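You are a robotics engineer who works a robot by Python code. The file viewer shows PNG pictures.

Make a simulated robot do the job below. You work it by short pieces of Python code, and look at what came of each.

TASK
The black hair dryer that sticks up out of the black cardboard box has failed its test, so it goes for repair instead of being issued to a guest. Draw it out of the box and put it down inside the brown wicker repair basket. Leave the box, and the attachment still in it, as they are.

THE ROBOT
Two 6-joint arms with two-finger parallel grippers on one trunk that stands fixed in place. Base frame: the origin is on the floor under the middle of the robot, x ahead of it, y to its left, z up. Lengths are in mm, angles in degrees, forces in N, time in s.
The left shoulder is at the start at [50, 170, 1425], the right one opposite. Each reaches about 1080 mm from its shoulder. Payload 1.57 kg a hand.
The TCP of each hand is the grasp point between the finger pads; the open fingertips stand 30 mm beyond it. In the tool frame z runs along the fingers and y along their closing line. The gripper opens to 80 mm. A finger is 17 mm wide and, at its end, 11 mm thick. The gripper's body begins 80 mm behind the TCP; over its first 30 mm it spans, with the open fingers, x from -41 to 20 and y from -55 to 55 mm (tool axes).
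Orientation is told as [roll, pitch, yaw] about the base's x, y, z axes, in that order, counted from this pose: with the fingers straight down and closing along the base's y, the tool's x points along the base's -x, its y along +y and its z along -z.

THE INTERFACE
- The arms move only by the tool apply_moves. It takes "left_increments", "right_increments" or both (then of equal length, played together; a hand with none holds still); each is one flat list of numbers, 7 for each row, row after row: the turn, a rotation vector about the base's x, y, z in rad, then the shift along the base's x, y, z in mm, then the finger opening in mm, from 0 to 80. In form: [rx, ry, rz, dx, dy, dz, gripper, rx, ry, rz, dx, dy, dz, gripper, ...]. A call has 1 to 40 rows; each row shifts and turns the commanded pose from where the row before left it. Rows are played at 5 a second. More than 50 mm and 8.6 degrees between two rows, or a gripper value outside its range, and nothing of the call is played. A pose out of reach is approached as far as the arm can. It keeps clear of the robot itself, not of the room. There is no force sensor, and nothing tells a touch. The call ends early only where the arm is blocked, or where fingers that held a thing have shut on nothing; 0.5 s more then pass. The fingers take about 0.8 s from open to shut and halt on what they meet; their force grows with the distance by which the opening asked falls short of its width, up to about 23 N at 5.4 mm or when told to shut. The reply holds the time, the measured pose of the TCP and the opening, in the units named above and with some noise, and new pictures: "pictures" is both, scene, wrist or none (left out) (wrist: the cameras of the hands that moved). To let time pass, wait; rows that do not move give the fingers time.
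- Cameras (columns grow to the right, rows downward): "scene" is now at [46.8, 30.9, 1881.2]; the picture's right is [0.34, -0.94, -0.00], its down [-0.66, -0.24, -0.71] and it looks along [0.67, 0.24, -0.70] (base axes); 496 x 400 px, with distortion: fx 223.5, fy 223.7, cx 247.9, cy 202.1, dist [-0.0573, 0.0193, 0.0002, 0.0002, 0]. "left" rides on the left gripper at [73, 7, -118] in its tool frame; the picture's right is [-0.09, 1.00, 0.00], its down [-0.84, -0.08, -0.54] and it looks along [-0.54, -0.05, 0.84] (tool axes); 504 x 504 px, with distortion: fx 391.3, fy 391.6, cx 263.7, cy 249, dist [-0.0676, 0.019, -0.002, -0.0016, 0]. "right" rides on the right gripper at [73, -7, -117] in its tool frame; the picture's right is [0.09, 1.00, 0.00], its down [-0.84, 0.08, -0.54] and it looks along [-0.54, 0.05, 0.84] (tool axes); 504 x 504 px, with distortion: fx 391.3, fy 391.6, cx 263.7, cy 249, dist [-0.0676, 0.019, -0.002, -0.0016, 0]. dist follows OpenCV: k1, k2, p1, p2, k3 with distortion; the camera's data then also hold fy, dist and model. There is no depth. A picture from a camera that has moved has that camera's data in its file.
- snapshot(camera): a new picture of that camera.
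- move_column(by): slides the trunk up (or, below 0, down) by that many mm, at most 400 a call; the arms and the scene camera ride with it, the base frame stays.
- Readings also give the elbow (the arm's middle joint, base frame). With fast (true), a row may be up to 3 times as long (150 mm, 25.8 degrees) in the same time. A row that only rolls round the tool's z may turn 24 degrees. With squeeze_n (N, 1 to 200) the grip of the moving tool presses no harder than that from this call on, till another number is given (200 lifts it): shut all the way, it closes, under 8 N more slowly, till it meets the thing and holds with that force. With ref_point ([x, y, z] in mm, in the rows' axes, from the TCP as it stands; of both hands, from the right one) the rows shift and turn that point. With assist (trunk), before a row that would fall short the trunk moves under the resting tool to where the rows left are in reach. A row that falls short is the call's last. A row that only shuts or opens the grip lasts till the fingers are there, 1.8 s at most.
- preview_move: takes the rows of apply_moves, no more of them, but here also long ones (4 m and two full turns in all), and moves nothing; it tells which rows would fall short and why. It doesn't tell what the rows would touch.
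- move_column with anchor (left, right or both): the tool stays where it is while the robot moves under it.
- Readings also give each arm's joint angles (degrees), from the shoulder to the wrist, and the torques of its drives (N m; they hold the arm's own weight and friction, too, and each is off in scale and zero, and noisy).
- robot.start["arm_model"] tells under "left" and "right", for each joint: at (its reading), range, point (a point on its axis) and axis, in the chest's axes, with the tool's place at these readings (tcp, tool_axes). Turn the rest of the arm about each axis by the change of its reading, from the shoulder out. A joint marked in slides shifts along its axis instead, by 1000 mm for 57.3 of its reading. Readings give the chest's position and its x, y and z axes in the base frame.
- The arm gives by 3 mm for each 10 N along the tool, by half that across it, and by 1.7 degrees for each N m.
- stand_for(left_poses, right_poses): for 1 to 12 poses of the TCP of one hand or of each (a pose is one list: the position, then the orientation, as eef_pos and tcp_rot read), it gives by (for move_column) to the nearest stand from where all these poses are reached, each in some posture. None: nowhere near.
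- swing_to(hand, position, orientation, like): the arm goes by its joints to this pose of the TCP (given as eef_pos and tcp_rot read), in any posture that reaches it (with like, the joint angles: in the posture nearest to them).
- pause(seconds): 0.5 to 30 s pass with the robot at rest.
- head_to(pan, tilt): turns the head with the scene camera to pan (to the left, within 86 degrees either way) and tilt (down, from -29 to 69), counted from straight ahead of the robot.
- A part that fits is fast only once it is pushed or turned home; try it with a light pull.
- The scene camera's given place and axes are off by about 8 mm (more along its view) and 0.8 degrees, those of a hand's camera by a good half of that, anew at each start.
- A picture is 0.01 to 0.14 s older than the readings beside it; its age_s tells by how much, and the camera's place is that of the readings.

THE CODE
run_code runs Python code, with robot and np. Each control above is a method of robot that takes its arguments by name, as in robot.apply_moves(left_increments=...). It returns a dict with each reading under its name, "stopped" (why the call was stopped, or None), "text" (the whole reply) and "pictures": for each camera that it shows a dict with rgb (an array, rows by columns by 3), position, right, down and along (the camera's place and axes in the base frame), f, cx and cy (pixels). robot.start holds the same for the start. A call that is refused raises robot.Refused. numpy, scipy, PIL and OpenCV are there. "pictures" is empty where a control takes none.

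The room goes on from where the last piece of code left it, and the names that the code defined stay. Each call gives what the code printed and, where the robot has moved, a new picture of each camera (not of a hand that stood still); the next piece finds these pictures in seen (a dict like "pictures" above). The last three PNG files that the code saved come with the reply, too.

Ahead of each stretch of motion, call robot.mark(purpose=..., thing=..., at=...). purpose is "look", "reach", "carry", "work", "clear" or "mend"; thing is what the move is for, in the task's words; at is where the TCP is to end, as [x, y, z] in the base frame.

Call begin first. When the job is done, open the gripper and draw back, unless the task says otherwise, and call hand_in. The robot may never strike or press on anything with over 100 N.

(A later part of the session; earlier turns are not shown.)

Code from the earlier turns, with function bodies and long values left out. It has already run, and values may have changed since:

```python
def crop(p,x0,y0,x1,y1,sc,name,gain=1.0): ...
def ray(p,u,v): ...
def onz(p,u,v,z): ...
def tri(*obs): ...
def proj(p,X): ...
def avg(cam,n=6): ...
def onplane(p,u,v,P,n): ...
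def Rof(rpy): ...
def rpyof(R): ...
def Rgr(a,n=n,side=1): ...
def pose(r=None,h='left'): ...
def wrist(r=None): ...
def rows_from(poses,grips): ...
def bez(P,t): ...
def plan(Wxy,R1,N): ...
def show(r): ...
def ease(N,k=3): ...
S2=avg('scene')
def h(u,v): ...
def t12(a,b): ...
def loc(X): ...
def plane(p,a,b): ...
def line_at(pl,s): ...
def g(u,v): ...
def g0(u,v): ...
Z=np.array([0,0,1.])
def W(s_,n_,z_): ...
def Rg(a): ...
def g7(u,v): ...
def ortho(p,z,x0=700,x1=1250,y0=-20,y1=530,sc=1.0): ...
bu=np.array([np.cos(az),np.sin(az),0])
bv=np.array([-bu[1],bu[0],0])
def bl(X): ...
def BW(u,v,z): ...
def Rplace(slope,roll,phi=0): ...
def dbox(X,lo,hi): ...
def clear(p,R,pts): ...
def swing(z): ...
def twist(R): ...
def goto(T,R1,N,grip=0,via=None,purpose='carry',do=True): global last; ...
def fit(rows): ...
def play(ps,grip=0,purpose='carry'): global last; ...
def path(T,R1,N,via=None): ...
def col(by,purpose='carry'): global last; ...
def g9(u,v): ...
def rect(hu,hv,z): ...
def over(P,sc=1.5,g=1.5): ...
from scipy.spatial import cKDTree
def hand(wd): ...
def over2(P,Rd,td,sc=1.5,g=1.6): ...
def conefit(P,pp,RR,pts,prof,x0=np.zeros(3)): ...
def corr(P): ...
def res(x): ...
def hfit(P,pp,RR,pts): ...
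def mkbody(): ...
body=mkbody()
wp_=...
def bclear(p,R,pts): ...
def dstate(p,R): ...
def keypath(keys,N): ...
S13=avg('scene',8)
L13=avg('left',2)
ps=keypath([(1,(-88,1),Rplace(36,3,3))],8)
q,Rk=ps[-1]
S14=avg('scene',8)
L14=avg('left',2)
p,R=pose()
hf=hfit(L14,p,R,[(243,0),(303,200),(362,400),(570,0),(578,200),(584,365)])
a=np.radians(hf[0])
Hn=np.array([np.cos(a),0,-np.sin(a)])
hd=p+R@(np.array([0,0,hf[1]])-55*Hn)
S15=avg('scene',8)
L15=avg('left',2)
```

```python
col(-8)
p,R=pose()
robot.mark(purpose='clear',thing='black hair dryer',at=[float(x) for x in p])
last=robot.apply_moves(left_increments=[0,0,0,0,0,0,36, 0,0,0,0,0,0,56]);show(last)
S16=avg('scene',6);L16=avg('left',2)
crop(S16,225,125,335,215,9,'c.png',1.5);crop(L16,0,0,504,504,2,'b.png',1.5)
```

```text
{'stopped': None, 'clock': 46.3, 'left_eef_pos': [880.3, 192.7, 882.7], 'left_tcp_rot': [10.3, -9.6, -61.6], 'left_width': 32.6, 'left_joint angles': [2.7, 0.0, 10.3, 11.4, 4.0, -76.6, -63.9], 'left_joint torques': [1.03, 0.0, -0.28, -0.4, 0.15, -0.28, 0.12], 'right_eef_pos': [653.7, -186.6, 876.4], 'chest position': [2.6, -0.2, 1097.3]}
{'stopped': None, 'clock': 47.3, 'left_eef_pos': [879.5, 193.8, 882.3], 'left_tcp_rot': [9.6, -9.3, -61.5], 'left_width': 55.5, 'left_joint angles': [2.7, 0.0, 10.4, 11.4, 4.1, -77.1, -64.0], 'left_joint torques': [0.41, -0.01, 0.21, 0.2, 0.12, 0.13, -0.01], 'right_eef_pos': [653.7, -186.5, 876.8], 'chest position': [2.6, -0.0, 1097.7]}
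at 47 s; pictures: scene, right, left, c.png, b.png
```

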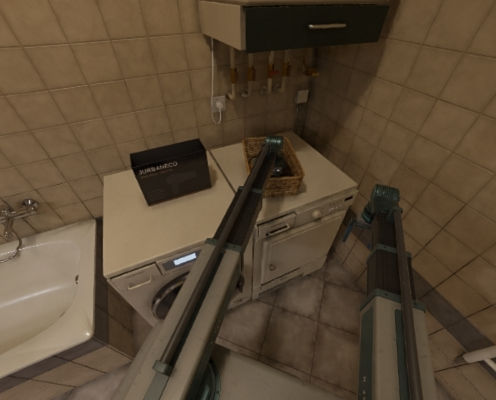

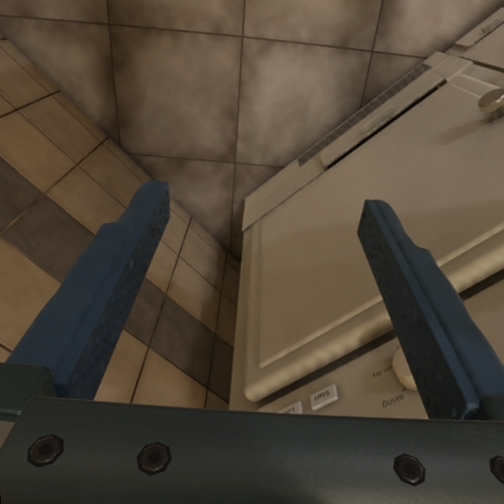

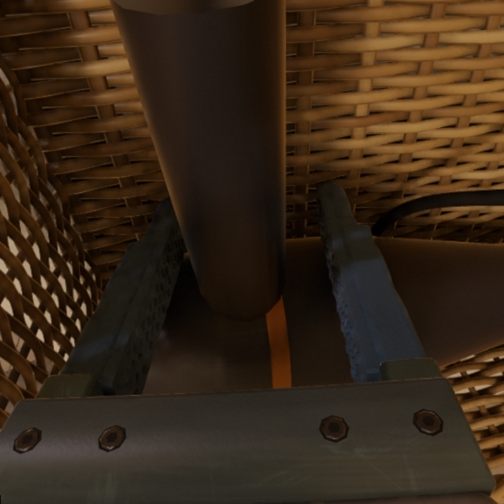

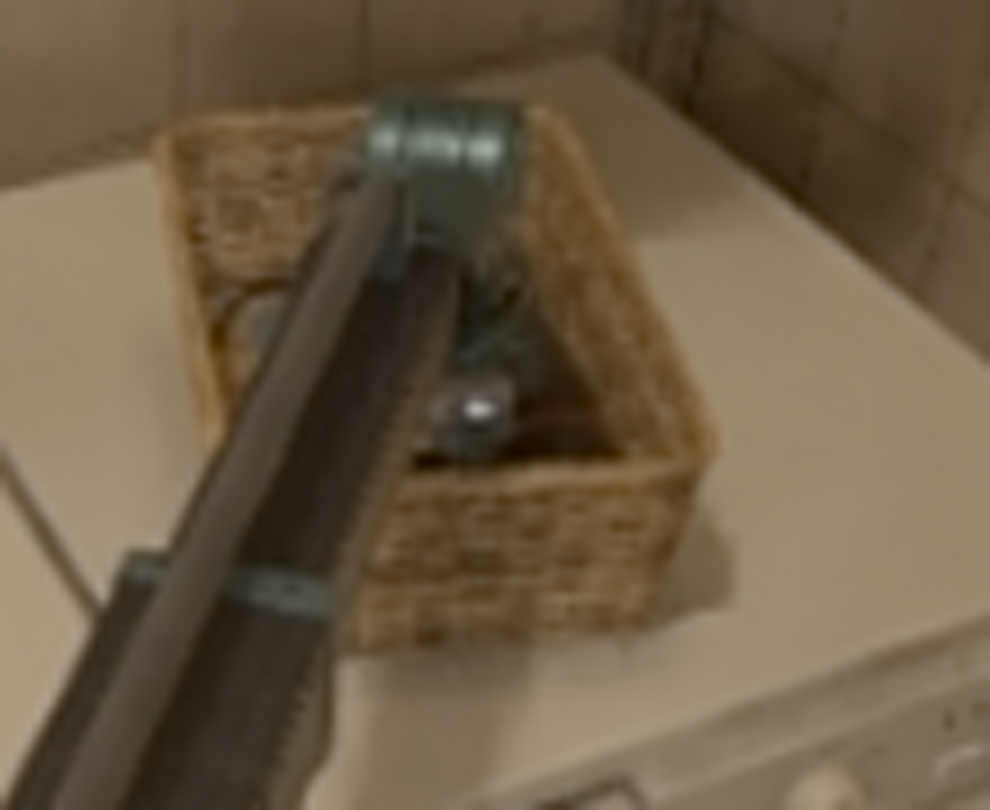

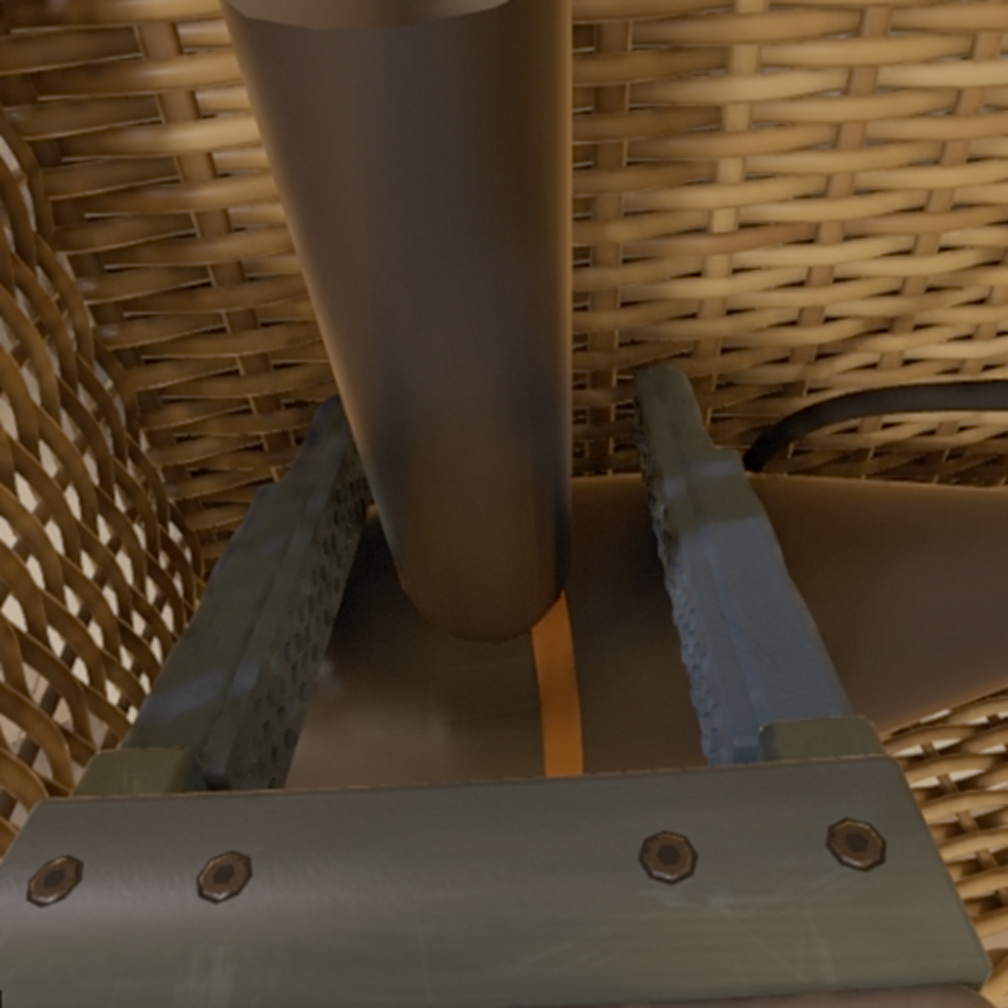

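```python
col(190,'clear')
S17=avg('scene',6);L17=avg('left',2)
crop(S17,130,125,335,235,5,'c.png',1.5);crop(L17,0,0,504,504,2,'b.png',1.5)
```

```text
{'stopped': None, 'clock': 50.0, 'left_eef_pos': [880.6, 192.2, 1072.4], 'left_tcp_rot': [9.6, -9.3, -61.5], 'left_width': 55.5, 'left_joint angles': [2.7, 0.0, 10.3, 11.4, 4.1, -77.2, -63.9], 'left_joint torques': [-0.16, 0.0, -0.4, -0.41, 0.09, 0.33, -0.01], 'right_eef_pos': [653.9, -186.5, 1067.3], 'chest position': [2.9, -0.1, 1288.0]}
at 50 s; pictures: scene, right, left, c.png, b.png
```

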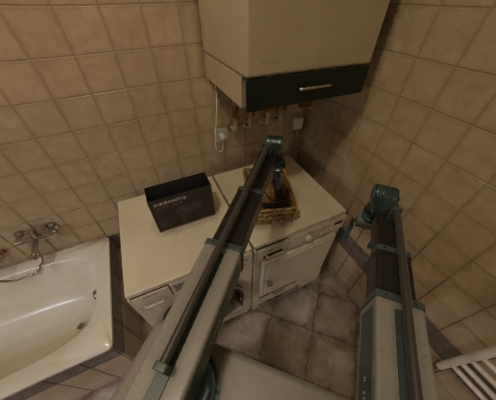

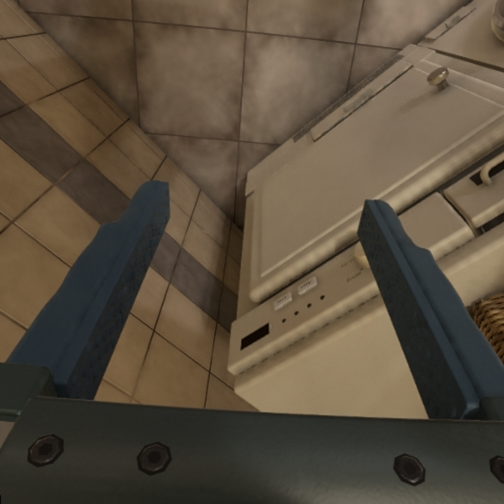

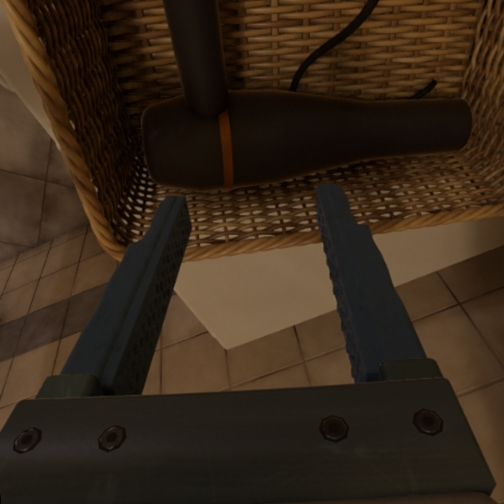

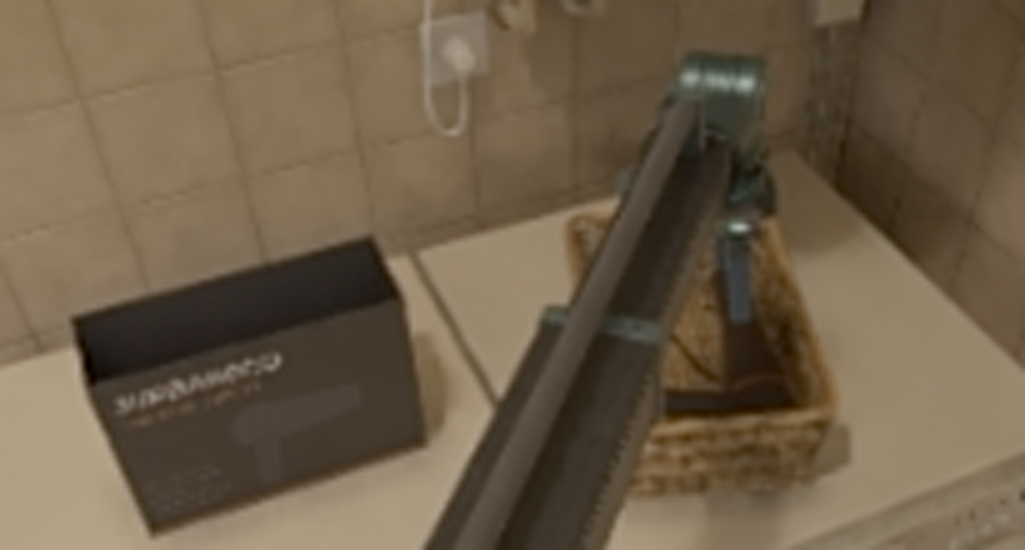

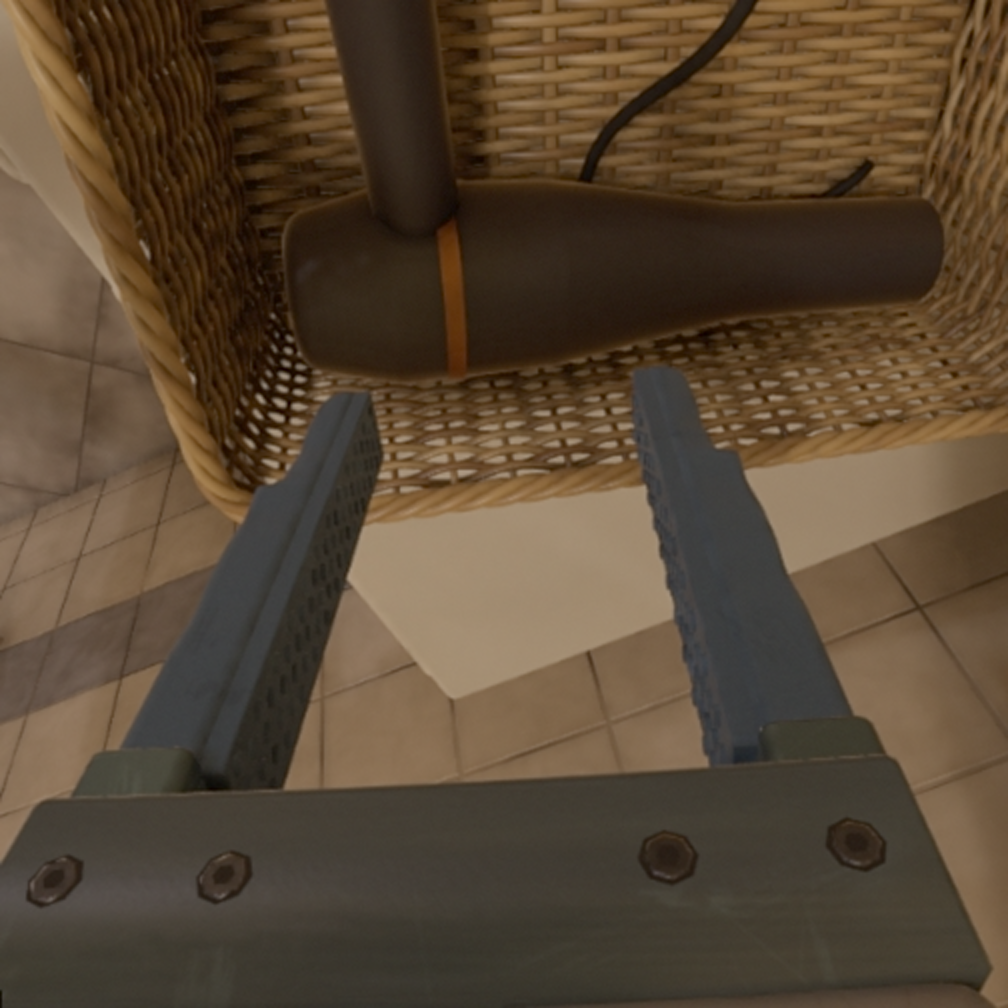

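```python
p,R=pose()
ps=path(np.array([690,320,p[2]]),R,8);play(ps,80,'clear')
S18=avg('scene',8);L18=avg('left',2)
crop(S18,130,135,320,240,6,'c.png',1.5);crop(L18,0,0,504,504,2,'b.png',1.5)
crop(S2,130,135,320,240,6,'a.png',1.5)
```

```text
wrist [ 641.  333. 1286.] tcp [ 690.  320. 1072.] [-191.  205. 1072.]
clear [127. 288. -25.] wrist clear [252.  70. 273.]
rows 8 max step 38.2 0.0
ok dz [-1, 0, 1, 2, 3]
{'stopped': None, 'clock': 52.0, 'left_eef_pos': [690.2, 320.5, 1072.2], 'left_tcp_rot': [9.5, -9.3, -61.5], 'left_width': 79.5, 'left_joint angles': [15.6, 0.0, 5.5, 6.6, 6.9, -78.5, -77.0], 'left_joint torques': [-0.35, -0.01, 0.2, 0.2, 0.0, 0.11, 0.03], 'right_eef_pos': [653.7, -186.4, 1067.6], 'chest position': [1.4, 0.0, 1287.6]}
at 52 s; pictures: scene, left, c.png, b.png, a.png
```

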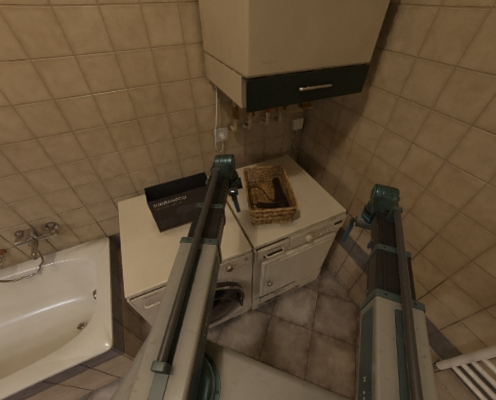

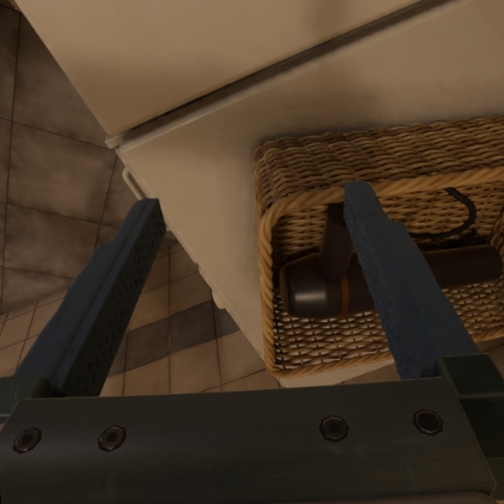

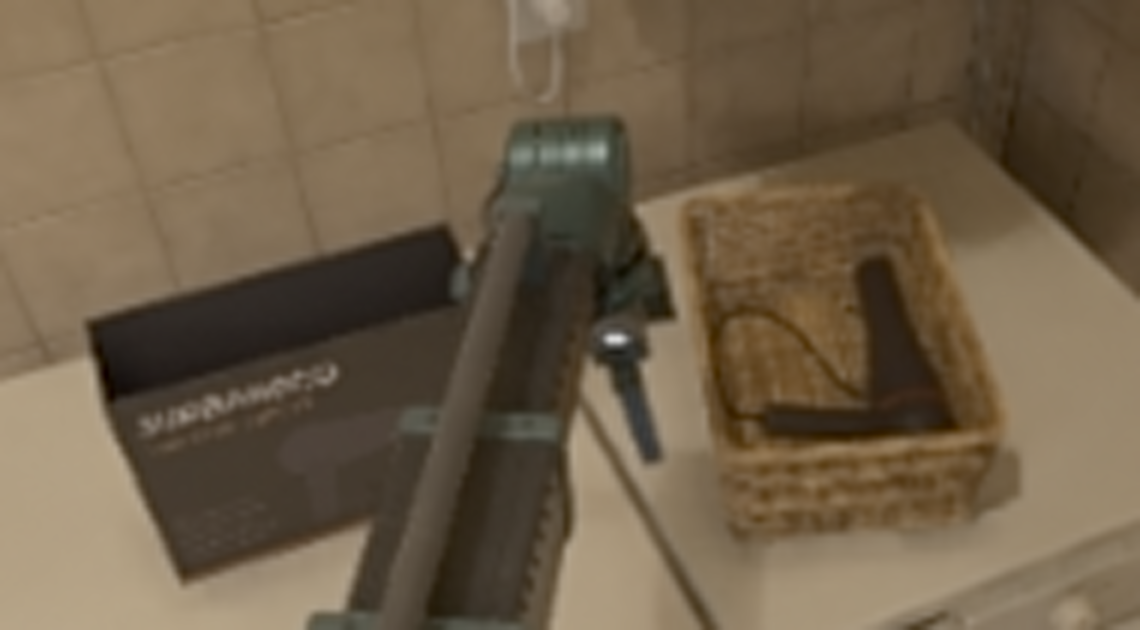

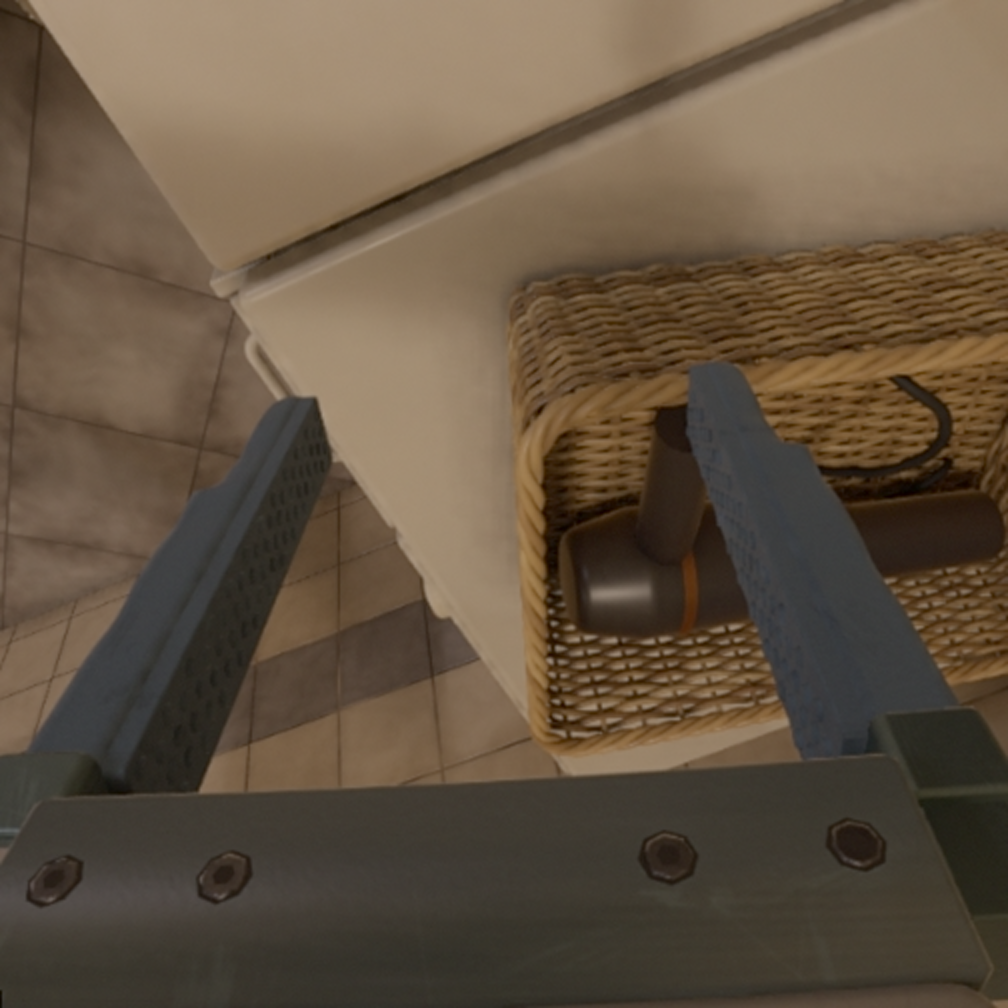

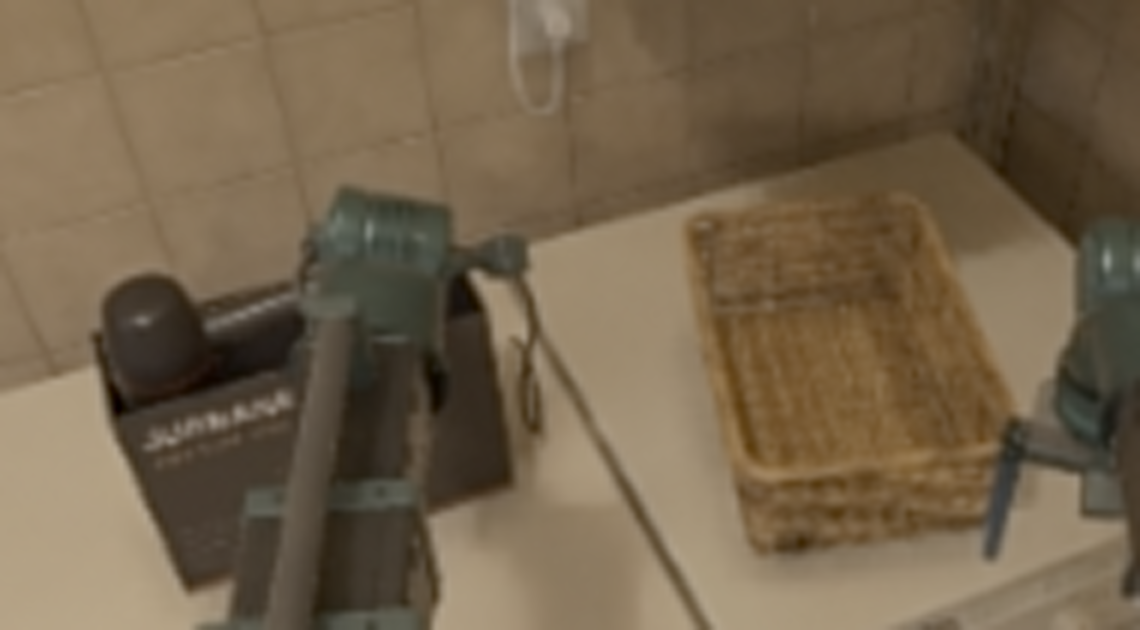

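Request:
hand_in()

```text
Handed in.
```

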